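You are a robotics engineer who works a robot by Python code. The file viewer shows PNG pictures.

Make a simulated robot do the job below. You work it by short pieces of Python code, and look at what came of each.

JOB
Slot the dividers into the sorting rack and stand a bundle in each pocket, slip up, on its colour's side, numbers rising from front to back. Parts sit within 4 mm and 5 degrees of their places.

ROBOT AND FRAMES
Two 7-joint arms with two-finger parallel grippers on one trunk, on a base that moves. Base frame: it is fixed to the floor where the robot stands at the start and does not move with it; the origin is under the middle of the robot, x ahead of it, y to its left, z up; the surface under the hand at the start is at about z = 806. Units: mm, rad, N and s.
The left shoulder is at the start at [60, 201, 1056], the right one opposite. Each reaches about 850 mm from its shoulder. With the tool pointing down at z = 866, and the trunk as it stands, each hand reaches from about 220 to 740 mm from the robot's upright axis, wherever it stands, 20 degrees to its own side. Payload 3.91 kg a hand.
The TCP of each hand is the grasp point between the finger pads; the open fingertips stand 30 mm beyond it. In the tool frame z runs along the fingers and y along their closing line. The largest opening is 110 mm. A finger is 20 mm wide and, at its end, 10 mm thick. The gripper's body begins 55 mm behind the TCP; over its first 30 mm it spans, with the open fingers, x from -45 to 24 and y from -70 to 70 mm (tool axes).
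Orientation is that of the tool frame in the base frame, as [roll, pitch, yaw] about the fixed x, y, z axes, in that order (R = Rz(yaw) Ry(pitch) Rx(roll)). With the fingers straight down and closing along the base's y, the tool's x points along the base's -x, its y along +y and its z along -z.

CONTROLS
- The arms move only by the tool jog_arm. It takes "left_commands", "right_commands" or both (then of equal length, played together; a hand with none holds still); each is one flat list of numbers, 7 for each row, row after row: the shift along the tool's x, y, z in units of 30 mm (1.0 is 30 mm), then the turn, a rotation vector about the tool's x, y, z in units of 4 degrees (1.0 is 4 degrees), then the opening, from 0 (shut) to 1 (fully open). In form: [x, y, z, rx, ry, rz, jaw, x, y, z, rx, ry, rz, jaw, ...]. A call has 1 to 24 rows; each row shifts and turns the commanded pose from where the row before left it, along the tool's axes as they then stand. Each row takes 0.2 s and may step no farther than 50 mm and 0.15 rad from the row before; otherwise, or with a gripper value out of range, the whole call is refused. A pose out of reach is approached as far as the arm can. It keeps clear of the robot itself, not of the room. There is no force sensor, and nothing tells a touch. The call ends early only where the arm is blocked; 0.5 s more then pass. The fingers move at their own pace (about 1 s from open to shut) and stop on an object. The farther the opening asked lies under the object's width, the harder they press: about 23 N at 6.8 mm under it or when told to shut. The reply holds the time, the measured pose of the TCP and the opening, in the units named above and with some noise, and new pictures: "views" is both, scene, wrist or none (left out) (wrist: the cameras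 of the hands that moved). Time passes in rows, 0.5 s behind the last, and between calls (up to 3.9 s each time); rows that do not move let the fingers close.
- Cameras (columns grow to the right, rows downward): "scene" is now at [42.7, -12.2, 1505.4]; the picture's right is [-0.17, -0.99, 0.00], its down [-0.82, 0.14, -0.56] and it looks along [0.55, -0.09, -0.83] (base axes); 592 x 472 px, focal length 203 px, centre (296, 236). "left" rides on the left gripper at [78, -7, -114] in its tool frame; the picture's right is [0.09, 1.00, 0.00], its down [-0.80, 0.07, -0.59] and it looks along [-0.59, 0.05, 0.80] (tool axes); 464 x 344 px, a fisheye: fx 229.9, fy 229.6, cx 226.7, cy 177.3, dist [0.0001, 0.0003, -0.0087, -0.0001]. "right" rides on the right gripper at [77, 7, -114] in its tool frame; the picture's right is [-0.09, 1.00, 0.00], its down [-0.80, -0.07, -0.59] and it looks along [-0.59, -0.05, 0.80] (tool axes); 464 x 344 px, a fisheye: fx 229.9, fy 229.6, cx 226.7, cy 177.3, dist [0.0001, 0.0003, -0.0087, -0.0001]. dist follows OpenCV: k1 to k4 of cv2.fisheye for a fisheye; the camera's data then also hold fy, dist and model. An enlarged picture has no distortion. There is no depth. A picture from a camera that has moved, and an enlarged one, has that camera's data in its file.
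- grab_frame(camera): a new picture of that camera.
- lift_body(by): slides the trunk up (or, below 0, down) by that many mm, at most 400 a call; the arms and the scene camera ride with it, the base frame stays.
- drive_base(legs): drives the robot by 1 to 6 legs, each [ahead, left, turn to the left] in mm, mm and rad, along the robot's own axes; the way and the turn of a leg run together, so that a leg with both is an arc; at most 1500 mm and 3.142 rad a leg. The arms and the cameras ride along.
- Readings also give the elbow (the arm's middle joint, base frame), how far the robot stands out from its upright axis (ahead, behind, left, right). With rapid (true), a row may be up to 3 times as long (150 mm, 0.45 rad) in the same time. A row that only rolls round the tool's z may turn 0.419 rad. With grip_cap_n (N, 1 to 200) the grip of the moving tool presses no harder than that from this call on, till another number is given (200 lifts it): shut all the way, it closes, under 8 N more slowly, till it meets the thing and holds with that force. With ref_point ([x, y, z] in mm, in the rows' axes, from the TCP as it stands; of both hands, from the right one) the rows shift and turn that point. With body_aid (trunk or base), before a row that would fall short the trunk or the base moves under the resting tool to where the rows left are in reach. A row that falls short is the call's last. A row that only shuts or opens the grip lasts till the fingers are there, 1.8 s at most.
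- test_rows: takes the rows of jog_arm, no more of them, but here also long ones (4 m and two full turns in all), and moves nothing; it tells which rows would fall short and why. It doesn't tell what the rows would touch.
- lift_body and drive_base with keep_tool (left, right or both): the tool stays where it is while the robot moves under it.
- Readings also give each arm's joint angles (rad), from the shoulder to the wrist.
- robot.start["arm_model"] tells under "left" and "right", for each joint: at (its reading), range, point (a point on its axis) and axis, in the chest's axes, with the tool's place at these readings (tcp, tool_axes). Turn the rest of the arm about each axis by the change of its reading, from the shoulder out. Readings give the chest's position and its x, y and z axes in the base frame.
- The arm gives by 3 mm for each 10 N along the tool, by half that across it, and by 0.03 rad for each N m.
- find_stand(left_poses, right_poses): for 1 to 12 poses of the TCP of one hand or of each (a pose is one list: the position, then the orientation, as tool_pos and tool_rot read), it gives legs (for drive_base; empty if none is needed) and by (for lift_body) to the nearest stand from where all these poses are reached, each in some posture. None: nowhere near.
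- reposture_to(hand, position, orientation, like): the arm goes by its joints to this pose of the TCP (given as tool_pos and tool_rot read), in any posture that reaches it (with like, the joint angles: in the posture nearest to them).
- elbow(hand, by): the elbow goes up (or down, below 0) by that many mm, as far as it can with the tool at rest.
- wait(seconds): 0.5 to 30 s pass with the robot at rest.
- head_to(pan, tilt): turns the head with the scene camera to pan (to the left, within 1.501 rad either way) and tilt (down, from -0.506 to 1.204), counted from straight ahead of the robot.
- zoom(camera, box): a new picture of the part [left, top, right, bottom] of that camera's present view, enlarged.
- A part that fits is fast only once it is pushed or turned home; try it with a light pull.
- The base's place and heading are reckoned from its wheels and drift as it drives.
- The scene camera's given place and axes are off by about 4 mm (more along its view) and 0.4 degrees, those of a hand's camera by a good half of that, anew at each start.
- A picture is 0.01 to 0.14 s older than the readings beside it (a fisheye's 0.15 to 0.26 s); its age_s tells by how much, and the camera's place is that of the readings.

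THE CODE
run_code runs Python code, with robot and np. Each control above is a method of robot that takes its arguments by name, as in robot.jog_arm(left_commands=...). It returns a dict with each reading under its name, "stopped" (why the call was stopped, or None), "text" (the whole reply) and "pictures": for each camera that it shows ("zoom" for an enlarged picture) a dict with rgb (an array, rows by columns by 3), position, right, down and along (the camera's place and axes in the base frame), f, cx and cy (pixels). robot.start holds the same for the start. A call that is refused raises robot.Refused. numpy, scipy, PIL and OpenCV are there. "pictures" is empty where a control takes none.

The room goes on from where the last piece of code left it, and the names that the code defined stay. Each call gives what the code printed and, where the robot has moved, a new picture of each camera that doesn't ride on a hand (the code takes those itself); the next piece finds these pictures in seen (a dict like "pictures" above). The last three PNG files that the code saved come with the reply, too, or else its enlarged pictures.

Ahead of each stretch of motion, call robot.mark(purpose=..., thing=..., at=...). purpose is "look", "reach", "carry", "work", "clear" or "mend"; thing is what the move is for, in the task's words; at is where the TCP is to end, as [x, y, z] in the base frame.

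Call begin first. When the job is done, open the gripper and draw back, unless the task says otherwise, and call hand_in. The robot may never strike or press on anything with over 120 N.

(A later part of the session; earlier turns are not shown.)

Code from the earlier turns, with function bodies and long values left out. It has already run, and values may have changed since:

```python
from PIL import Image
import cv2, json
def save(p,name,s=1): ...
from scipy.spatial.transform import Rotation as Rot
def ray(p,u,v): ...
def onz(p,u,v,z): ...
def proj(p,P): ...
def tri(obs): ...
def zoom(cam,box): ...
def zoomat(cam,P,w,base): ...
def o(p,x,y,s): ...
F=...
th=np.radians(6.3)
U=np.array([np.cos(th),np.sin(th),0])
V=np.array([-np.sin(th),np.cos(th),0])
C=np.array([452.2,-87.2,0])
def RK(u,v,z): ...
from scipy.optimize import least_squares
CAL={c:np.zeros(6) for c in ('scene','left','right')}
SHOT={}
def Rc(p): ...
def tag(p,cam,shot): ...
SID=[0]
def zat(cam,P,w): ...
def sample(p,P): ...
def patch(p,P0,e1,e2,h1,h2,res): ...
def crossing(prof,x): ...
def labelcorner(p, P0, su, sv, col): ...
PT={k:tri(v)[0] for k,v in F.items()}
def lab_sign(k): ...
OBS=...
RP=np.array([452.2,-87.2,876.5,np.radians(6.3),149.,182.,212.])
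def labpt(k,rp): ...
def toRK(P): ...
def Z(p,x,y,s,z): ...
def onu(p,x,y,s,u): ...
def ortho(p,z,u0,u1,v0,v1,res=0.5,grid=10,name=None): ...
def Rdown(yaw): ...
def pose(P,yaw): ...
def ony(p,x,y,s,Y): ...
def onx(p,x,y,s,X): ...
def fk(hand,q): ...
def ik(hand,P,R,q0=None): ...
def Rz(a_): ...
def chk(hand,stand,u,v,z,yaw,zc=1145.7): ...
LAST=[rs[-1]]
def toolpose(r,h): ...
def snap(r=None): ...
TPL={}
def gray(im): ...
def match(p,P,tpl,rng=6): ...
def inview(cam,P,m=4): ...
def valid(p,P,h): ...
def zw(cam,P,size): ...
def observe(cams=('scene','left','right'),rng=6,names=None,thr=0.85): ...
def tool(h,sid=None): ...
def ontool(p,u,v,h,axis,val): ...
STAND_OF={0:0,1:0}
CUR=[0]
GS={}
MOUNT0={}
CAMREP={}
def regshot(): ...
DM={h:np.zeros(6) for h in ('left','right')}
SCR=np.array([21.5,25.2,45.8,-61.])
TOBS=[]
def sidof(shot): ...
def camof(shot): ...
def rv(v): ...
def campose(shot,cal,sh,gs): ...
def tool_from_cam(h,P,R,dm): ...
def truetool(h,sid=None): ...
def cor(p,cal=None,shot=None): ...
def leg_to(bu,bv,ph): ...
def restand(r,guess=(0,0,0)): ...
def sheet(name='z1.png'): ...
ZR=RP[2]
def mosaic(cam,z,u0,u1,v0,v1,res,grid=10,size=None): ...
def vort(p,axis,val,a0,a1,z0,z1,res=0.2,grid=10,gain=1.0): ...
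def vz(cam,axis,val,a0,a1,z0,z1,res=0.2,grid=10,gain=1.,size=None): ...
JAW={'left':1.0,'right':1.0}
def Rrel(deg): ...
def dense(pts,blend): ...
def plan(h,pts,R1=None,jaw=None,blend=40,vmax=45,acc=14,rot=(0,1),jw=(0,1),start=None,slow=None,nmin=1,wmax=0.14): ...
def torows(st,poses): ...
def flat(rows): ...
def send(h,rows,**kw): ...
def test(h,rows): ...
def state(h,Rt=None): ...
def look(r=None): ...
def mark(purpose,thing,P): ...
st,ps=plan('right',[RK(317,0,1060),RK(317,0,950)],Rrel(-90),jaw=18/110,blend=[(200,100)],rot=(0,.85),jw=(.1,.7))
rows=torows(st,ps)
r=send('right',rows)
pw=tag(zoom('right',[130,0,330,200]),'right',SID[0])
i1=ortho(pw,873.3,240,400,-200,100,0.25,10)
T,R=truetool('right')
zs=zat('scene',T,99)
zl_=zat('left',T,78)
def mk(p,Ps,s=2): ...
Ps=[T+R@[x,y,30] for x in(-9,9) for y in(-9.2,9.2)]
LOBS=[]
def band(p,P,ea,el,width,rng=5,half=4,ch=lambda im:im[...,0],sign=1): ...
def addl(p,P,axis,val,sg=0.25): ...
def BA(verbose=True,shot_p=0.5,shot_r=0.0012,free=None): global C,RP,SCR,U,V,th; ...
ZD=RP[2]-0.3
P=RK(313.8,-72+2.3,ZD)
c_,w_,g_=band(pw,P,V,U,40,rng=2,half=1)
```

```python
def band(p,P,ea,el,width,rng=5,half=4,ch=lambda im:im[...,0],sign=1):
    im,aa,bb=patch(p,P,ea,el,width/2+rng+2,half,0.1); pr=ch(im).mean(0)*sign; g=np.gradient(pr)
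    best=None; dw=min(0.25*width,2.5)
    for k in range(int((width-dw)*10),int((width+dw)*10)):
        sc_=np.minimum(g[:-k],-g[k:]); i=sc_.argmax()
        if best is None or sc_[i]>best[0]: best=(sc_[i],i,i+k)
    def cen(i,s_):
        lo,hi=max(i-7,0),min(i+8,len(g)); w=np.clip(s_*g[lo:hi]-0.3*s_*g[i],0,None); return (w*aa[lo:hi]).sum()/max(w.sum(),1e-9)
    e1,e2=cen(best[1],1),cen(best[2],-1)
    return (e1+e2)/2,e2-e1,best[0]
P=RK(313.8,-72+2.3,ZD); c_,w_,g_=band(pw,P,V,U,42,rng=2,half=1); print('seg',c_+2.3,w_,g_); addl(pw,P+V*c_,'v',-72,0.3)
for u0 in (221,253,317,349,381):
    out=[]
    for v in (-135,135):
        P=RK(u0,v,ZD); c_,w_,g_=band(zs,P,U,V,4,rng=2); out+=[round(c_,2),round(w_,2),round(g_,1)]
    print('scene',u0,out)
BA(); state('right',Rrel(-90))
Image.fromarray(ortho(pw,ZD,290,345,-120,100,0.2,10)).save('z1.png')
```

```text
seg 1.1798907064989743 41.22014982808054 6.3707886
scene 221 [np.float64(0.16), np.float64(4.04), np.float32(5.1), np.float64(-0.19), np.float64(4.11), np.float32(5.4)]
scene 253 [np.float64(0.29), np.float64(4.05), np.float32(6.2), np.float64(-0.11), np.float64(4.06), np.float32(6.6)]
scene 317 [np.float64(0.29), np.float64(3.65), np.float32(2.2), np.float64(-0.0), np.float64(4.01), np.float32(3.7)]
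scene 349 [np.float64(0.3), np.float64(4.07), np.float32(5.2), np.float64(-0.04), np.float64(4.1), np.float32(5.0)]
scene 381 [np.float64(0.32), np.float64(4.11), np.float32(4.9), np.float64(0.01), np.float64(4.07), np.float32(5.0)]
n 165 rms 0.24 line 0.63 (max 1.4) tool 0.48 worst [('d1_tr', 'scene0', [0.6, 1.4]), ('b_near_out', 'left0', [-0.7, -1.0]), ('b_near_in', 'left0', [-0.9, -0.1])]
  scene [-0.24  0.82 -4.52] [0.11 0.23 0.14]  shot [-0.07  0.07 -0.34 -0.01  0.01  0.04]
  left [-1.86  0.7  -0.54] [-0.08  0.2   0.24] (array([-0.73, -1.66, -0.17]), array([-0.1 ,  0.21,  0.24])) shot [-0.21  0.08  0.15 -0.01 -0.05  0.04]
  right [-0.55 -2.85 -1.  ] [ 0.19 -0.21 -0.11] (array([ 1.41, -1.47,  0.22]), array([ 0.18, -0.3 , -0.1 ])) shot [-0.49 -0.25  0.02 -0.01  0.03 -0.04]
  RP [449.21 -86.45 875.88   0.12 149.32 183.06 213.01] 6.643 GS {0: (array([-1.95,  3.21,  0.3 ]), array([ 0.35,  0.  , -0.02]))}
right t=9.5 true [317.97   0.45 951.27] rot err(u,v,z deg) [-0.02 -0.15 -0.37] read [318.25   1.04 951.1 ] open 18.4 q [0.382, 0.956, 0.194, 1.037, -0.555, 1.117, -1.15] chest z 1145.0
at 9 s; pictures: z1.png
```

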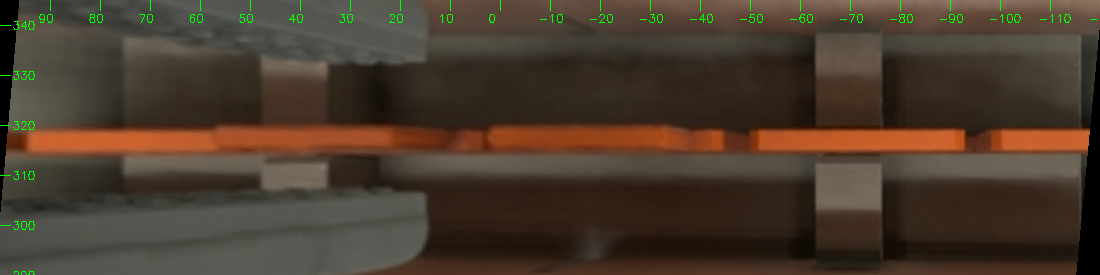

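```python
src='''
def BA(verbose=True,shot_p=0.7,shot_r=0.0015):
    global RP,C,U,V,th,SCR,ZR,ZD
    cams=['scene','left','right']
    names=sorted({ob[0] for ob in OBS if ob[0] not in F}); alln=names+list(F)
    shots=sorted({ob[1]['shot'] for ob in OBS}|{t[2]['shot'] for t in TOBS}|{t[0]+str(sidof(t[2]['shot'])) for t in TOBS}|{l[0] for l in LOBS})
    stands=sorted({STAND_OF[sidof(s_)] for s_ in shots}-{CUR[0]})
    si=np.array([shots.index(ob[1]['shot']) for ob in OBS]); pi=np.array([alln.index(ob[0]) for ob in OBS])
    xy=np.array([[(ob[2]-ob[1]['cx'])/ob[1]['f'],(ob[3]-ob[1]['cy'])/ob[1]['f']] for ob in OBS]); w=np.array([ob[1]['f']/ob[4] for ob in OBS])[:,None]
    li=np.array([shots.index(l[0]) for l in LOBS]); ld=np.array([[l[1],l[2],1.] for l in LOBS]); la=np.array([l[3]=='u' for l in LOBS]); lv,lz,ls=np.array([l[4:7] for l in LOBS]).T
    P0=np.array([CAMREP[s_][0] for s_ in shots]); R0_=np.array([CAMREP[s_][1] for s_ in shots]); ci=np.array([cams.index(camof(s_)) for s_ in shots])
    ki=np.array([(stands+[CUR[0]]).index(STAND_OF[sidof(s_)]) for s_ in shots]); ns=len(shots); nk=len(stands)
    pt0=np.array([PT[n] for n in names])
    x0=np.concatenate([CAL[c_] for c_ in cams]+[DM['left'],DM['right'],SCR,RP]+[GS.get(k,np.zeros(6)) for k in stands]+[SHOT.get(s_,np.zeros(6)) for s_ in shots]+[pt0.ravel()])
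    def un(x):
        i=41; g=x[i:i+6*nk].reshape(-1,6); i+=6*nk; sh=x[i:i+6*ns].reshape(-1,6); i+=6*ns
        return x[:18].reshape(3,6),{'left':x[18:24],'right':x[24:30]},x[30:34],x[34:41],g,sh,x[i:].reshape(-1,3)
    sc=np.array([[2.3,2.3,4]+[np.radians(.25)]*3]+[[1.5,1.5,2.2]+[np.radians(.17)]*3]*2)
    ssig=np.array([[shot_p]*3+[shot_r]*3]*ns)*np.where(ci==0,0.5,1)[:,None]
    def res(x):
        cal,dm,scr,rp,g,sh,pt=un(x); d=cal[ci]+sh
        P=P0+np.einsum('nij,nj->ni',R0_,d[:,:3]); R=R0_@rv(d[:,3:])
        g1=np.vstack([g,np.zeros((1,6))])[ki]; G=rv(g1[:,[4,5,2]])
        P=np.einsum('nij,nj->ni',G,P-[450,0,880])+[450,0,880]+g1[:,[0,1,3]]; R=G@R
        X=np.vstack([pt,[labpt(k,rp) for k in F]])
        q=np.einsum('nji,nj->ni',R[si],X[pi]-P[si]); r=[((q[:,:2]/q[:,2:]-xy)*w).ravel()]
        d=np.einsum('nij,nj->ni',R[li],ld); Q=P[li]+d*((rp[2]+lz-P[li][:,2])/d[:,2])[:,None]; Q=Q[:,:2]-rp[:2]; cs,sn=np.cos(rp[3]),np.sin(rp[3])
        r.append((np.where(la,Q@[cs,sn],Q@[-sn,cs])-lv)/ls)
        tc={}
        for h,ft,p,u,v,sg in TOBS:
            key=h+str(sidof(p['shot']))
            if key not in tc: j=shots.index(key); tc[key]=tool_from_cam(h,P[j],R[j],dm)
            T,Rt=tc[key]
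            loc=np.array(ft[1]) if ft[0]=='p' else np.array([scr[0],[-scr[2],-scr[1],scr[1],scr[2]][ft[1]],scr[3]])
            j=shots.index(p['shot']); q=R[j].T@(T+Rt@loc-P[j]); r.append((q[:2]/q[2]*p['f']+[p['cx']-u,p['cy']-v])/sg)
        r.append((cal/sc).ravel()); r.append((sh/ssig).ravel()); r.append((g/[30,30,0.05,0.5,0.001,0.001]).ravel())
        for i,h in ((1,'left'),(2,'right')):
            r.append((dm[h][:3]-MOUNT0[h][1]@cal[i][:3])/1.5); r.append((dm[h][3:]-cal[i][3:])/0.0015)
        r.append(((pt-pt0)/200).ravel()); r.append((rp[4:7]-[150,184,214])/0.05)
        return np.concatenate(r)
    sol=least_squares(res,x0,x_scale='jac',loss='soft_l1',f_scale=2,max_nfev=20)
    cal,dm,SCR,rp,g,sh,pt=un(sol.x); RP=rp; ZR=rp[2]; ZD=ZR-0.3
    CAL.update(zip(cams,cal)); DM.update(dm); GS.update(zip(stands,g)); SHOT.update(zip(shots,sh)); PT.update(zip(names,pt)); PT.update({k:labpt(k,rp) for k in F})
    th=rp[3]; C=np.array([rp[0],rp[1],0]); U=np.array([np.cos(th),np.sin(th),0]); V=np.array([-np.sin(th),np.cos(th),0])
    if verbose:
        r=res(sol.x); n0=2*len(OBS); ro=r[:n0].reshape(-1,2); rl=r[n0:n0+len(LOBS)]; rt=r[n0+len(LOBS):n0+len(LOBS)+2*len(TOBS)]
        print('n',len(OBS),'rms %.2f line %.2f (max %.1f) tool %.2f'%(np.sqrt((ro**2).mean()),np.sqrt((rl**2).mean()),np.abs(rl).max(),np.sqrt((rt**2).mean())),'worst',[(OBS[i][0],OBS[i][1]['shot'],ro[i].round(1).tolist()) for i in np.argsort(-np.abs(ro).max(1))[:3]])
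        for c_ in cams: print(' ',c_,CAL[c_][:3],np.degrees(CAL[c_][3:]),'' if c_=='scene' else (DM[c_][:3],np.degrees(DM[c_][3:])),'shot',SHOT.get(c_+str(SID[0]),np.zeros(6))*[1,1,1,57.3,57.3,57.3])
        print('  RP',rp,'%.3f'%np.degrees(rp[3]),'GS',{k:(v[[0,1,3]],np.degrees(v[[2,4,5]])) for k,v in GS.items()})
'''
exec(src); BA(); state('right',Rrel(-90))
for s_,v in SHOT.items(): print(s_,v*[1,1,1,57.3,57.3,57.3])
for n in TPL: print(n,toRK(PT[n]))
for v in (-110,-60,70): print(band(pw,RK(317,v,ZD),U,V,4,rng=2))
print(band(pw,RK(317,-72,ZD),V,U,42,rng=2,half=1))
Image.fromarray(ortho(pw,ZD,290,345,-120,100,0.2,10)).save('z1.png')
```

```text
n 165 rms 0.24 line 0.65 (max 1.4) tool 0.48 worst [('d1_tr', 'scene0', [0.6, 1.4]), ('b_far_in', 'scene0', [-1.1, 0.1]), ('d1_tr', 'right0', [0.3, 0.8])]
  scene [-0.31  1.08 -6.09] [0.11 0.23 0.13]  shot [-0.05  0.02 -0.21 -0.    0.    0.02]
  left [-1.    0.81 -0.44] [-0.07  0.21  0.23] (array([-0.81, -1.7 , -0.14]), array([-0.09,  0.22,  0.24])) shot [-0.24  0.12  0.21 -0.01 -0.04  0.04]
  right [-0.98 -2.77 -0.83] [ 0.2  -0.2  -0.11] (array([ 1.34, -1.47,  0.26]), array([ 0.2 , -0.29, -0.1 ])) shot [-0.77 -1.26  0.78 -0.01  0.03 -0.05]
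  RP [449.91 -86.88 874.38   0.12 150.01 183.96 214.01] 6.677 GS {0: (array([-1.93,  2.75,  0.24]), array([ 0.37, -0.01, -0.01]))}
right t=9.5 true [318.02   0.45 950.  ] rot err(u,v,z deg) [-0.02 -0.15 -0.4 ] read [317.61   1.36 951.1 ] open 18.4 q [0.382, 0.956, 0.194, 1.037, -0.555, 1.117, -1.15] chest z 1145.0
left0 [-0.12 -0.18 -1.03  0.02 -0.   -0.01]
right0 [ 0.1  -0.11 -0.9  -0.01 -0.04  0.03]
scene0 [ 0.07 -0.08 -0.03 -0.    0.02 -0.01]
left1 [ 0.11 -0.07  0.15  0.04  0.05 -0.02]
right1 [ 0.22  0.15  0.28  0.02 -0.03  0.02]
scene1 [ 0.01  0.11  0.2   0.   -0.01 -0.  ]
left2 [-0.2   0.28  0.01 -0.08 -0.02  0.04]
right2 [ 0.24  0.19 -0.28 -0.02  0.03  0.04]
scene2 [-0.02 -0.04  0.1   0.01 -0.   -0.01]
left3 [ 0.41  0.06  0.27  0.01  0.06 -0.01]
right3 [ 0.05 -0.06 -0.06  0.07  0.05 -0.08]
scene3 [-0.01  0.02 -0.1  -0.    0.    0.01]
left4 [-0.24  0.12  0.21 -0.01 -0.04  0.04]
right4 [-0.77 -1.26  0.78 -0.01  0.03 -0.05]
scene4 [-0.05  0.02 -0.21 -0.    0.    0.02]
n41 [-113.71  340.4   919.16]
n47 [-55.65 340.42 919.16]
n27 [  2.42 340.39 919.32]
n12 [ 60.51 340.48 919.18]
n83 [118.55 340.4  919.23]
n54 [176.46 340.46 919.25]
n38 [-113.26 -340.52  918.44]
n14 [ -55.17 -340.51  918.52]
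n75 [   3.   -340.53  918.57]
n72 [  61.06 -340.58  918.52]
n23 [ 176.94 -338.81  918.57]
bH [134.68 199.1  872.95]
bL [-133.56  199.22  872.83]
yH [ 135.3  -199.22  872.47]
yL [-133.35 -199.44  872.57]
(np.float64(0.021693684849282246), np.float64(4.041032728048434), np.float32(12.755165))
(np.float64(-0.02141465232984996), np.float64(4.116369551830202), np.float32(11.023636))
(np.float64(-0.12416506563635488), np.float64(3.856178266375547), np.float32(6.670807))
(np.float64(-0.2695410391915285), np.float64(40.7592080615924), np.float32(6.45002))
at 9 s; pictures: z1.png
```

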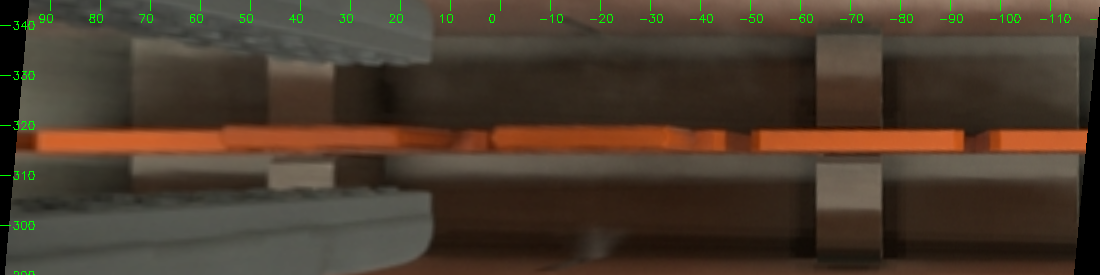

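```python
TXT=dict(bH=(133.4,198.75),bL=(-134.4,198.9),yH=(133.85,-198.95),yL=(-134.4,-199.1))
_lab0=labpt
def labpt(k,rp):
    if k in TXT:
        u,v=TXT[k]; return np.array([rp[0]+u*np.cos(rp[3])-v*np.sin(rp[3]),rp[1]+u*np.sin(rp[3])+v*np.cos(rp[3]),rp[2]])
    return _lab0(k,rp)
for k in TXT: F[k]=None
BA(); state('right',Rrel(-90))
du=np.mean([band(pw,RK(317,v,ZD),U,V,4,rng=2)[0] for v in (-110,-60,70)]); dv=band(pw,RK(317,-72,ZD),V,U,42,rng=2,half=1)[0]
print(du,dv,ZD)
def hold(h,n,jaw): return [[0,0,0,0,0,0,jaw]]*n
G=RK(317+du,dv,ZD+10)
st,ps=plan('right',[G+[0,0,40],G],Rrel(-90),blend=10,vmax=30,acc=10,rot=(0,.4))
rows=torows(st,ps)+hold('right',1,0)
r=send('right',rows); look(r); state('right',Rrel(-90))
pg=tag(zoom('right',[130,0,330,200]),'right',SID[0]); save(pg,'z1.png',2)
```

```text
n 165 rms 0.25 line 0.92 (max 1.5) tool 0.49 worst [('d1_tr', 'scene0', [0.6, 1.4]), ('b_far_in', 'scene0', [-1.0, 0.1]), ('d1_tr', 'right0', [0.3, 0.8])]
  scene [-0.37  1.21 -6.05] [0.09 0.26 0.14]  shot [-0.05  0.03 -0.2  -0.01  0.    0.02]
  left [-1.24  0.51 -0.76] [-0.05  0.17  0.24] (array([-0.79, -1.65, -0.21]), array([-0.07,  0.19,  0.25])) shot [-0.23  0.11  0.18  0.01 -0.06  0.04]
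  right [-1.11 -3.2  -1.21] [ 0.2 -0.2 -0.1] (array([ 1.38, -1.46,  0.21]), array([ 0.19, -0.29, -0.1 ])) shot [-1.36 -1.52  1.02 -0.06  0.17 -0.03]
  RP [450.22 -87.17 873.75   0.12 150.03 183.97 214.02] 6.659 GS {0: (array([-1.66,  2.61,  0.22]), array([ 0.37, -0.02, -0.02]))}
right t=9.5 true [318.07   0.32 949.75] rot err(u,v,z deg) [ 0.04 -0.02 -0.32] read [317.33   1.78 951.1 ] open 18.4 q [0.382, 0.956, 0.194, 1.037, -0.555, 1.117, -1.15] chest z 1145.0
-0.09891157760665588 -0.321679175344352 873.453102775116
right t=11.4 true [316.24  -1.07 885.19] rot err(u,v,z deg) [-0.07  0.12  0.15] read [317.72   0.83 885.4 ] open 4.1 q [0.41, 1.073, 0.171, 1.019, -0.574, 1.012, -1.154] chest z 1145.0
at 11 s; pictures: scene, z1.png
```

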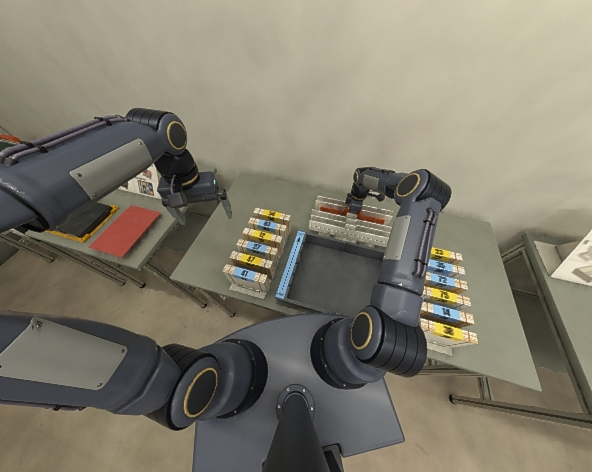

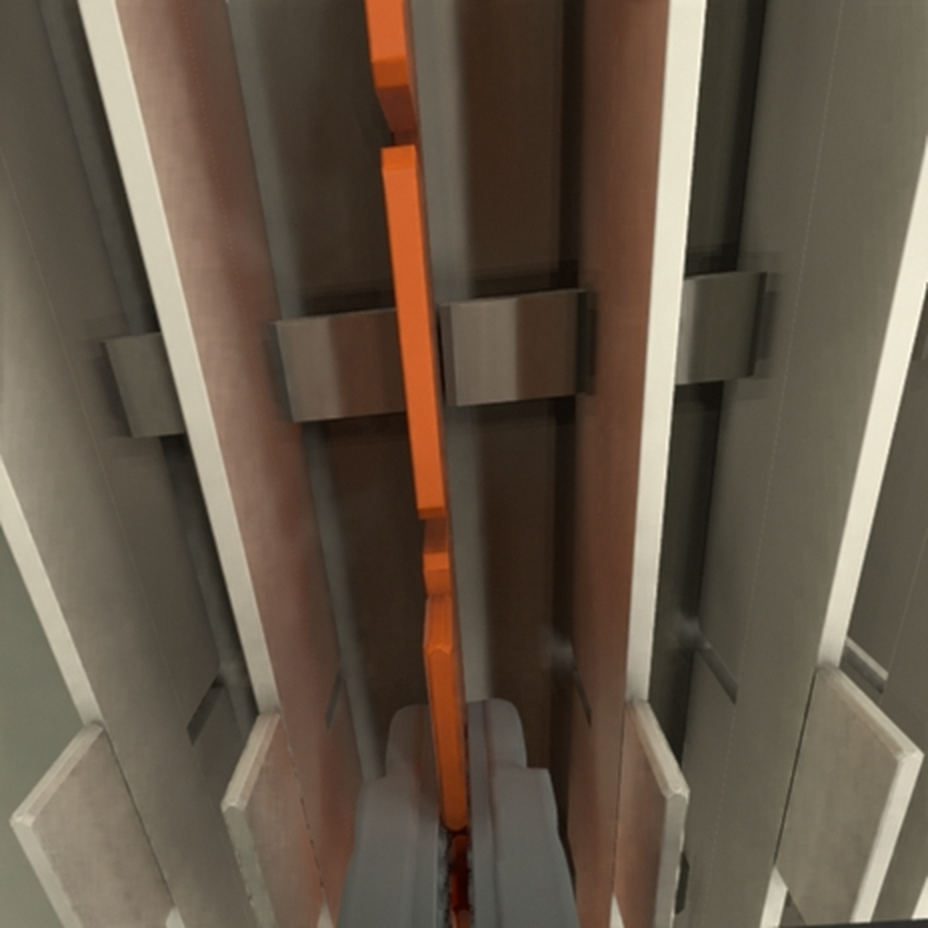

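```python
def loc(cam,prior=None,sp=1.5,sr=0.002,verbose=True):
    s_=cam+str(SID[0]); ob=[o_ for o_ in OBS if o_[1]['shot']==s_]; lo=[l for l in LOBS if l[0]==s_]
    x0=np.zeros(6) if prior is None else prior
    def res(x):
        P,R=campose(s_,CAL,{s_:x},GS); r=[]
        for n,p,u,v,sg in ob:
            q=R.T@(PT[n]-P); d=np.linalg.norm(q); sg2=np.hypot(sg,0.25*p['f']/d); r+=list((q[:2]/q[2]*p['f']+[p['cx']-u,p['cy']-v])/sg2)
        for _,x_,y_,ax,val,dz,sg in lo:
            d=R@[x_,y_,1]; Q=toRK(P+d*(RP[2]+dz-P[2])/d[2]); r.append((Q[0 if ax=='u' else 1]-val)/sg)
        return np.r_[r,(x-x0)/([sp]*3+[sr]*3)]
    sol=least_squares(res,x0,x_scale=[1,1,1,.002,.002,.002],loss='soft_l1',f_scale=2); SHOT[s_]=sol.x
    r=sol.fun[:-6]
    if verbose: print('loc',s_,len(ob),len(lo),'shot',sol.x*[1,1,1,57.3,57.3,57.3],'rms %.2f max %.1f'%(np.sqrt((r**2).mean()),np.abs(r).max()) if len(r) else '')
def carry_shot(cam,frm):
    a_=cam+str(frm); b_=cam+str(SID[0]); d=SHOT.get(a_,np.zeros(6)); M=CAMREP[b_][1].T@CAMREP[a_][1]
    SHOT[b_]=np.r_[M@d[:3],M@d[3:]]; return SHOT[b_].copy()
pr=carry_shot('right',4)
for u0 in (349,381):
    for v in (-90,-45):
        P=RK(u0,v,ZD)
        if valid(pg,P,7):
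            c_,w_,g_=band(pg,P,U,V,4,rng=2); print(u0,v,round(c_,2),round(w_,2),round(g_,1)); addl(pg,P+U*c_,'u',u0)
loc('right',pr,sp=0.7); state('right',Rrel(-90))
T,R=truetool('right')
for v in (-84,-60):
    c_,w_,g_=band(pg,RK(317,v,ZD),U,V,4,rng=2); print('red',v,c_,w_,R.T@(RK(317+c_,v,ZD)-T))
c_,w_,g_=band(pg,RK(317,-72,ZD),V,U,41,rng=2,half=1); print('seg',c_,w_,R.T@(RK(317,-72+c_,ZD)-T))
RED_IN=(R.T@(RK(317,c_,ZD)-T),R.T@Rrel(-90)); print(RED_IN[0]); PG_RED=pg
G=toRK(T)
st,ps=plan('right',[RK(G[0],G[1],1022),RK(0,0,1022),RK(0,0,964)],Rrel(180),blend=[(32,70),(60,40)],rot=(0.25,.80),slow=[(0,35,18)],acc=12)
rows=torows(st,ps); print(len(rows),test('right',rows))
for P,R_,j in ps: print(toRK(P),round(np.degrees(np.arctan2(R_[1,0],R_[0,0])-th),1))
```

```text
349 -90 0.07 4.09 13.1
349 -45 -0.1 4.12 10.7
loc right5 0 2 shot [-1.37 -1.53  1.   -0.07  0.16 -0.02] rms 0.31 max 0.3
right t=11.4 true [317.17  -1.65 883.57] rot err(u,v,z deg) [0.   0.23 0.26] read [317.72   0.83 885.4 ] open 4.1 q [0.41, 1.073, 0.171, 1.019, -0.574, 1.012, -1.154] chest z 1145.0
red -84 0.3930662186089847 4.106296651870672 [82.35  0.12 10.11]
red -60 0.2828235047794372 4.090767428861456 [58.35  0.12 10.12]
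seg -1.834906303053824 40.8493615171529 [72.18  0.47 10.12]
[ 0.18  0.13 10.12]
20 every row is in reach
[317.17  -1.65 895.41] -89.7
[317.17  -1.65 913.23] -89.7
[317.17  -1.65 934.27] -89.7
[317.17  -1.65 966.66] -89.7
[ 311.11   -1.62 1006.05] -90.5
[ 282.54   -1.47 1019.18] -98.3
[ 258.3    -1.35 1021.78] -106.3
[ 237.08   -1.23 1022.  ] -114.2
[ 217.45   -1.13 1022.  ] -122.2
[ 198.62   -1.03 1022.  ] -130.1
[ 180.07   -0.94 1022.  ] -138.0
[ 161.33   -0.84 1022.  ] -146.0
[ 141.91   -0.74 1022.  ] -153.9
[ 121.1    -0.63 1022.  ] -161.9
[  97.54   -0.51 1022.  ] -169.8
[  67.62   -0.35 1022.  ] -177.7
[  27.84   -0.14 1017.91] -180.0
[  2.55  -0.01 996.75] -180.0
[  0.     0.   974.65] -180.0
[  0.   0. 964.] -180.0
at 11 s; pictures: scene
```

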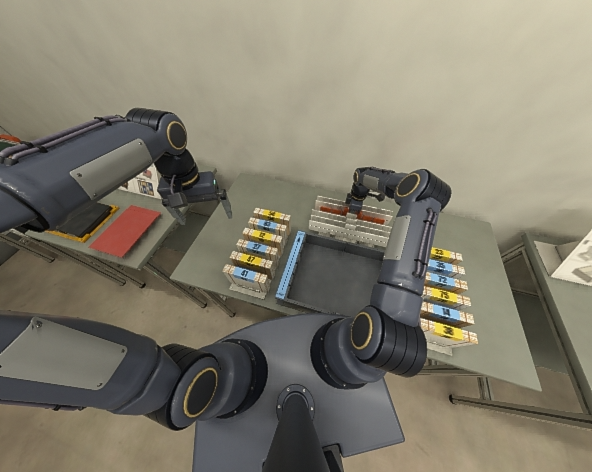

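```python
mark('carry','red long divider',RK(0,0,883.5))
r=send('right',rows); look(r); state('right',Rrel(180))
observe(rng=6)
pw=tag(zoom('right',[60,0,400,200]),'right',SID[0]); save(pw,'z1.png',2)
save(zat('left',RK(0,0,900),200),'z2.png',2)
save(zat('scene',RK(0,0,900),130),'z3.png',2)
```

```text
right t=15.8 true [ -1.05   5.01 967.64] rot err(u,v,z deg) [ 0.27 -0.05 -0.81] read [  0.66   4.12 968.  ] open 4.1 q [-0.065, 0.356, -0.173, 2.334, -0.62, 0.499, 0.923] chest z 1145.5
scene: n41(0.2,-0.1) n47(0.2,-0.1) n27(0.1,-0.1) n12(0.1,-0.1) n83(0.2,0.0) n54(0.1,-0.0) n38(0.4,-0.0) bH(0.2,-0.0) bL(0.2,-0.1) yH(0.3,0.1)
left: n41(-0.2,0.3) n47(-0.3,0.2) n27(-0.2,0.4) n12(-0.1,0.5) bH(0.2,0.6)
right: n23(-3.0,4.3) bL(1.6,-2.7) yL(0.6,1.2)
at 16 s; pictures: scene, z1.png, z2.png, z3.png
```

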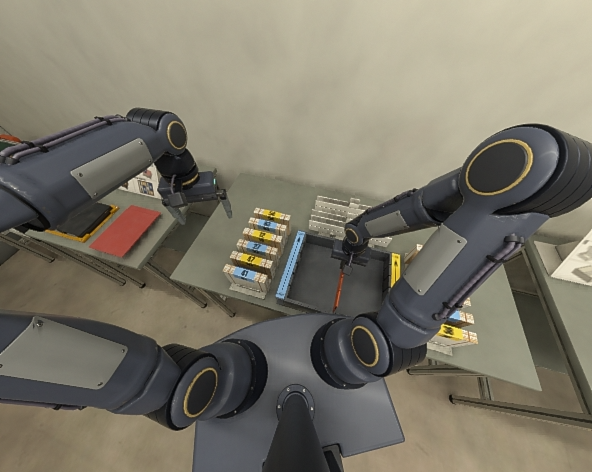

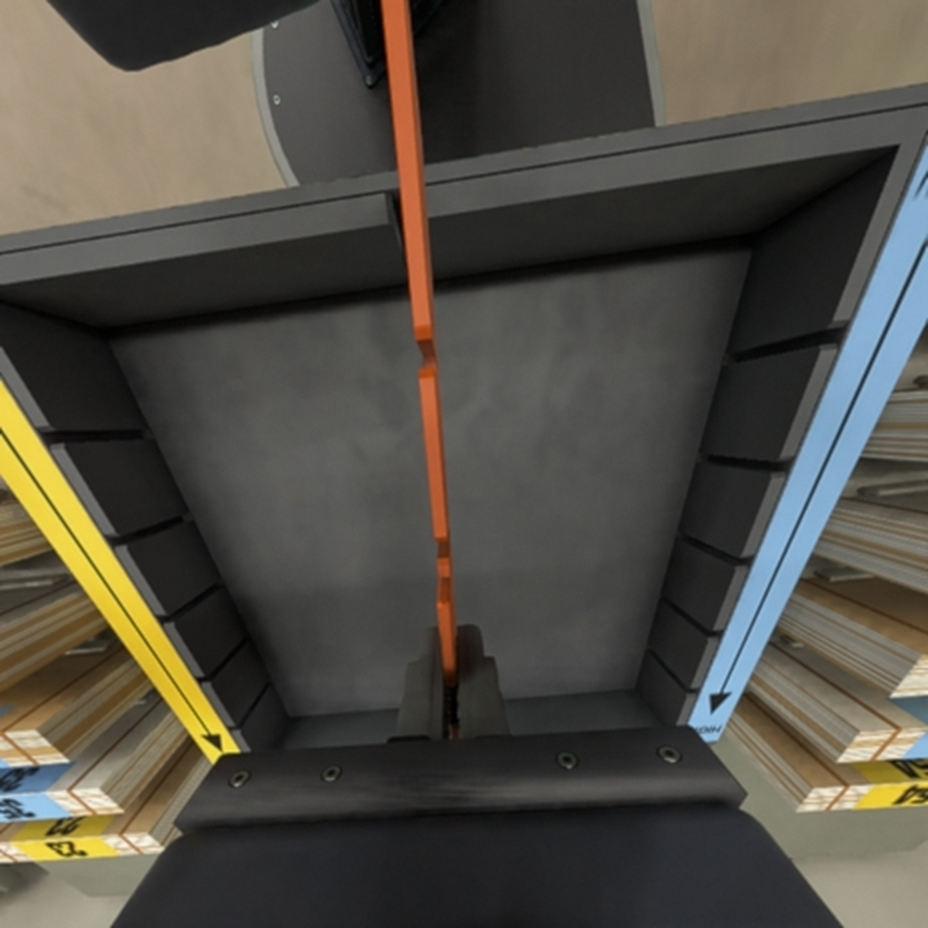

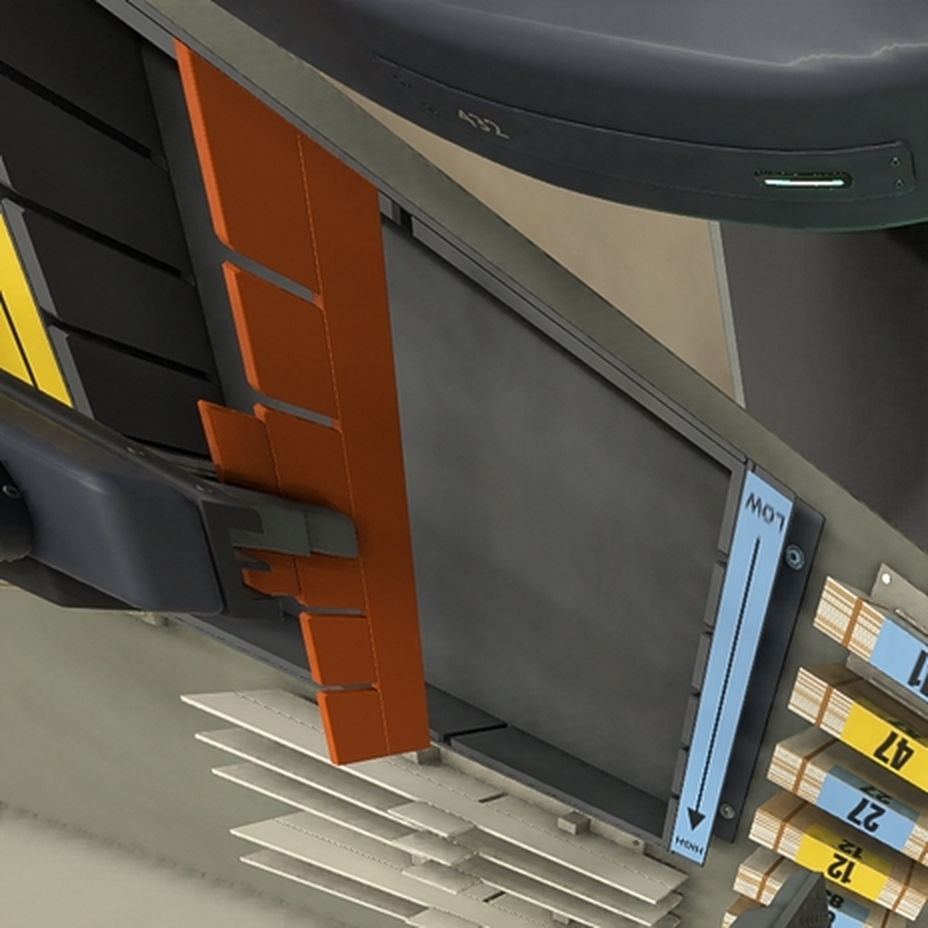

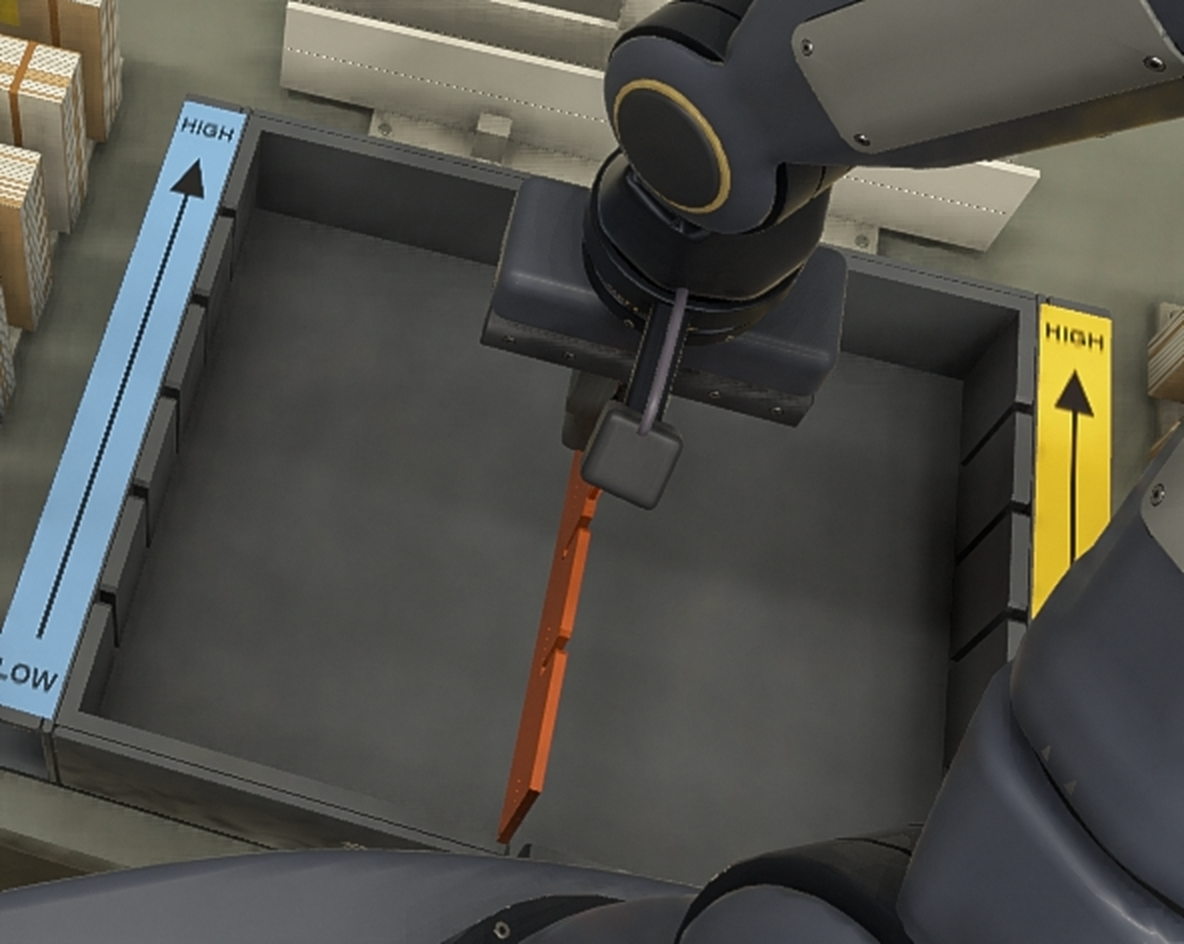

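```python
def dark(im): return im.mean(-1)
def rack_lines(cam,us=(-110,-60,-10,40,85),verbose=True):
    got=[]
    for sgn in (1,-1):
        for u in us:
            P=RK(u,199*sgn,ZR)
            if not inview(cam,P,-10): continue
            z=zat(cam,P,zw(cam,P,70))
            if not valid(z,P,12): continue
            c_,w_,g_=band(z,P,V,U,2.2,rng=5,ch=lambda im:im[...,1],sign=-1)
            im,_,_=patch(z,P+V*c_,V,U,8,3,0.5); col=im[:,[0,-1]].reshape(-1,3).mean(0)
            ok=(col[2]-col[0]>35) if sgn>0 else (col[0]-col[2]>80)
            if ok and g_>3: addl(z,P+V*c_,'v',199*sgn,0.3); got.append('%d/%d:%.1f'%(u,sgn,c_))
    if verbose: print(cam,'lines',got)
rack_lines('right'); rack_lines('left'); rack_lines('scene')
for c_ in ('scene','left','right'): loc(c_)
state('right',Rrel(180))
Image.fromarray(ortho(pw,ZR,-170,170,-230,230,0.33,20)).save('z1.png')
ZL1=zat('left',RK(-150,0,900),78); ZL2=zat('left',RK(150,0,900),78); ZS1=zat('scene',RK(-150,0,900),99)
T,R=truetool('right')
RED=[[x,y,z] for x in(-149.5,149.5) for y in(-2,2) for z in(10.12,78.1)]
Ps=[T+R@(np.array(q)+[0.18,0.13,0]) for q in RED]+[RK(u,v,ZR) for u in (143.5,-143.5) for v in(-4.5,4.5)]
Image.fromarray(np.hstack([mk(ZL1,Ps),mk(ZL2,Ps)])).save('z2.png')
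Image.fromarray(mk(ZS1,Ps,3)[400:1100,500:1300]).save('z3.png')
```

```text
right lines ['-110/1:-2.9', '-60/1:-3.1', '-10/1:-3.6', '40/1:-3.9', '85/1:-4.2', '-110/-1:1.3', '-60/-1:1.4', '-10/-1:1.7', '40/-1:1.9', '85/-1:2.0']
left lines ['-110/1:0.2', '-60/1:0.2', '-10/1:0.3', '40/1:0.3', '85/1:0.4']
scene lines ['-110/1:-0.0', '-60/1:-0.0', '-10/1:-0.0', '40/1:-0.0', '85/1:-0.0', '40/-1:0.1', '85/-1:0.0']
loc scene6 10 7 shot [-0.08  0.19 -0.25  0.    0.    0.02] rms 0.10 max 0.2
loc left6 5 5 shot [-0.36 -0.04  0.24 -0.   -0.04  0.06] rms 0.24 max 0.4
loc right6 3 10 shot [-0.54  0.29 -2.84 -0.23  0.23  0.07] rms 0.38 max 0.7
right t=15.8 true [ -2.05   5.12 970.43] rot err(u,v,z deg) [ 0.48 -0.3  -0.73] read [  0.66   4.12 968.  ] open 4.1 q [-0.065, 0.356, -0.173, 2.334, -0.62, 0.499, 0.923] chest z 1145.5
at 16 s; pictures: z1.png, z2.png, z3.png
```

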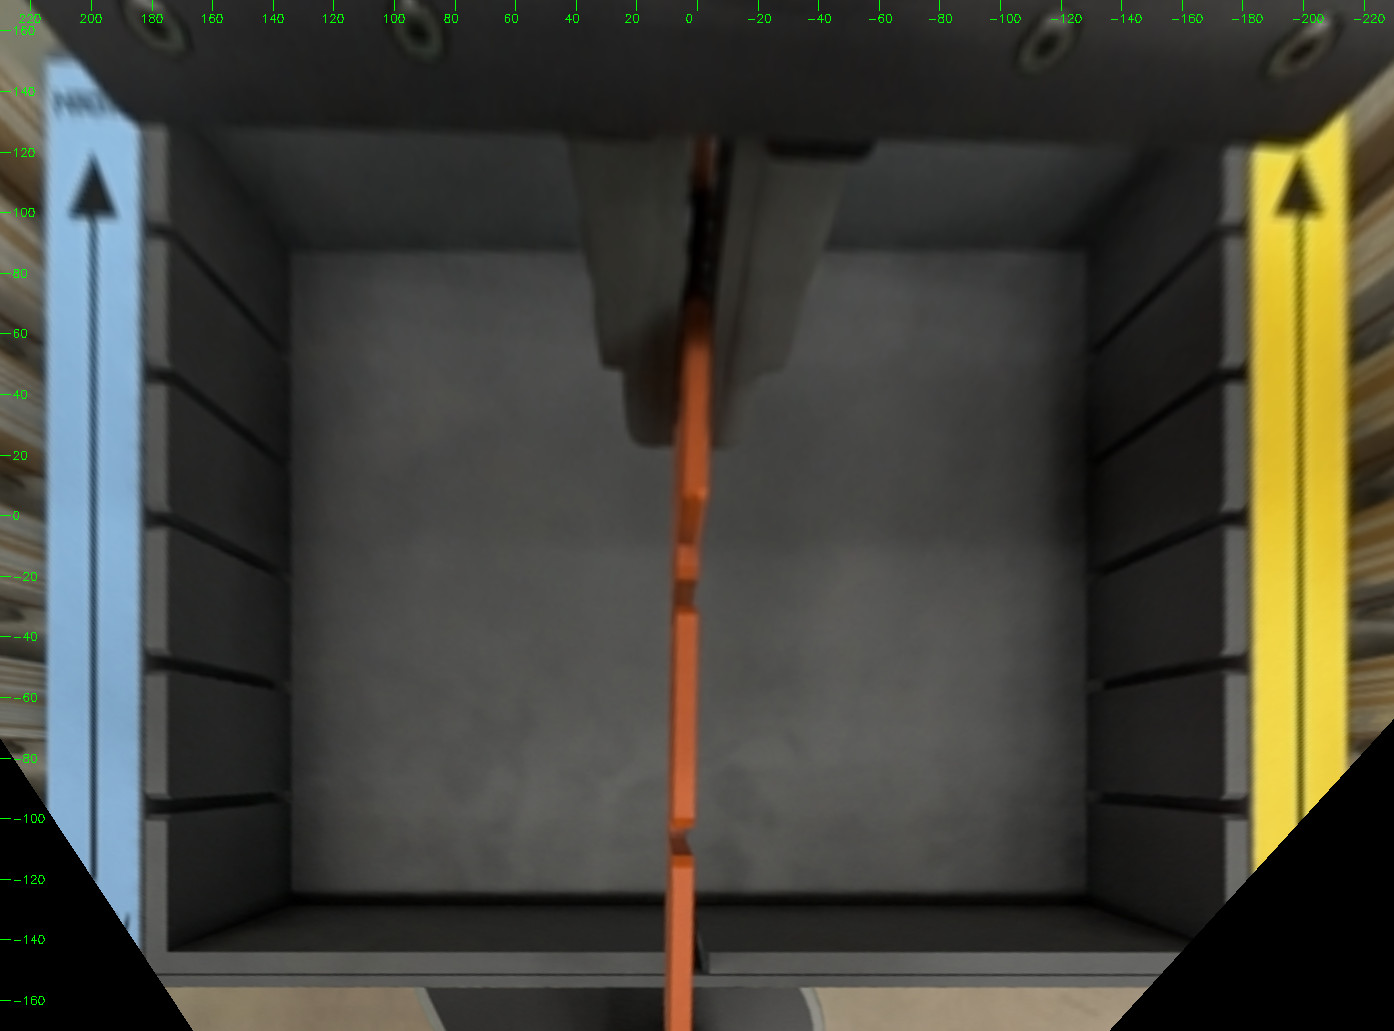

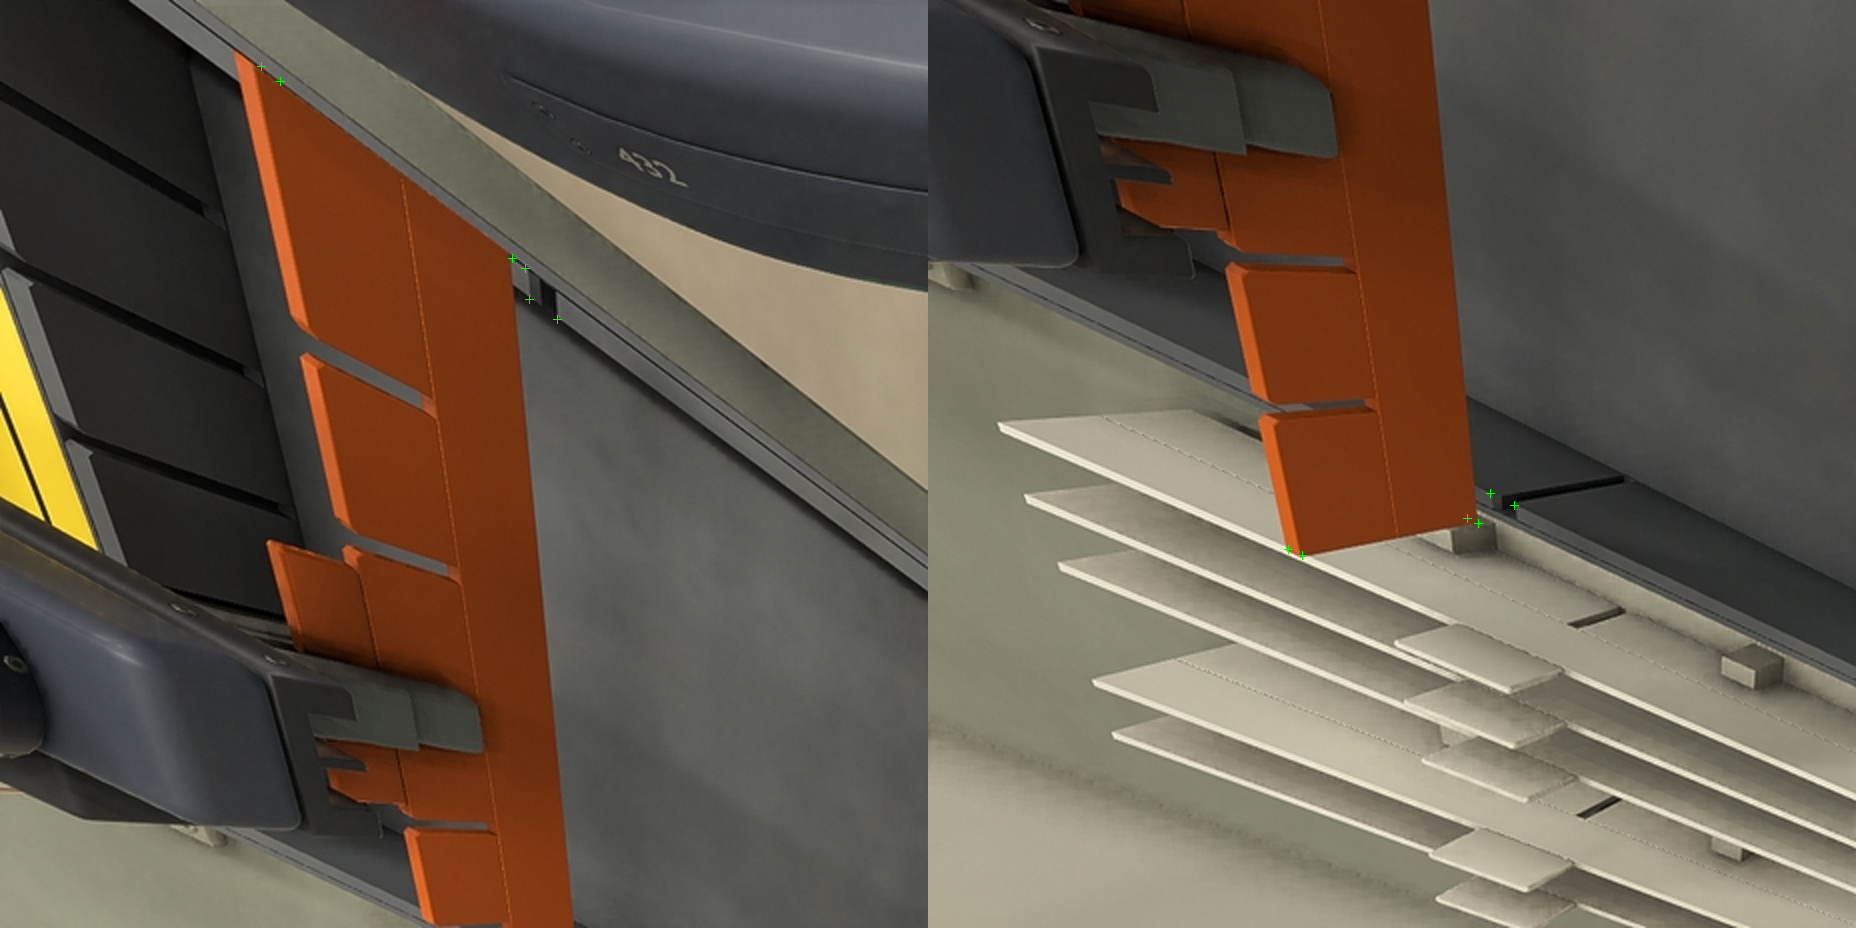

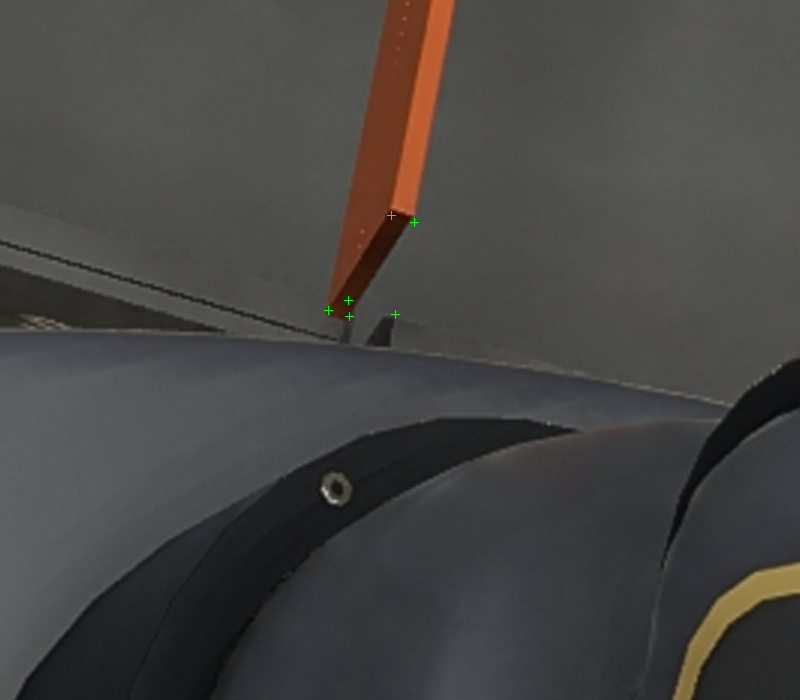

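```python
def TR(*obs):
    X,r_=tri([(cor(p),x,y) for p,x,y in obs]); return toRK(X),r_
print('top+',TR((ZL1,253/2,62/2),(ZS1,892/3,609/3)))
print('top-',TR((ZL1,234/2,49/2),(ZS1,914/3,616/3)))
print('bot+',TR((ZL1,512/2,258/2),(ZS1,828/3,709/3)))
print('pred',[toRK(p) for p in Ps[:8]])
# view of the +v face in the tool frame from the left camera
def toolview(p,h,y,x0,x1,z0,z1,res=0.25,grid=10):
    T,R=truetool(h); xx=np.arange(x1,x0,-res); zz_=np.arange(z0,z1,res)
    P=T+xx[None,:,None]*R[:,0]+y*R[:,1]+zz_[:,None,None]*R[:,2]
    im=np.ascontiguousarray(sample(p,P).astype(np.uint8))
    for g in np.arange(np.ceil(z0/grid)*grid,z1,grid):
        yy=int(round((g-z0)/res)); cv2.line(im,(0,yy),(10,yy),(0,255,0),1); cv2.putText(im,'%d'%g,(12,yy+4),0,0.38,(0,255,0),1)
    for g in np.arange(np.ceil(x0/grid)*grid,x1,grid):
        x=int(round((x1-g)/res)); cv2.line(im,(x,0),(x,10),(0,255,0),1); cv2.putText(im,'%d'%g,(x-12,22),0,0.38,(0,255,0),1)
    return im
a_=toolview(ZL1,'right',2.1,0,170,-25,95,0.22); b_=toolview(ZL2,'right',2.1,-170,0,-25,95,0.22)
Image.fromarray(np.hstack([a_,b_])).save('z1.png')
pg2=tag(zoom('right',[130,0,330,200]),'right',SID[0])
Image.fromarray(cv2.resize(np.hstack([PG_RED['rgb'],pg2['rgb']]),None,fx=1.7,fy=1.7)).save('z2.png')
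```

```text
top+ (array([-151.78,    9.86,  965.71]), array([0.6, 0.6]))
top- (array([-151.69,    6.  ,  965.63]), array([0.7, 0.7]))
bot+ (array([-151.79,   10.18,  896.5 ]), array([0.6, 0.6]))
pred [array([147.29,   1.43, 961.07]), array([147.65,   1.99, 893.09]), array([147.34,   5.43, 961.1 ]), array([147.7 ,   5.99, 893.13]), array([-151.68,    5.24,  959.51]), array([-151.32,    5.8 ,  891.53]), array([-151.63,    9.24,  959.54]), array([-151.27,    9.8 ,  891.57])]
at 16 s; pictures: z1.png, z2.png
```

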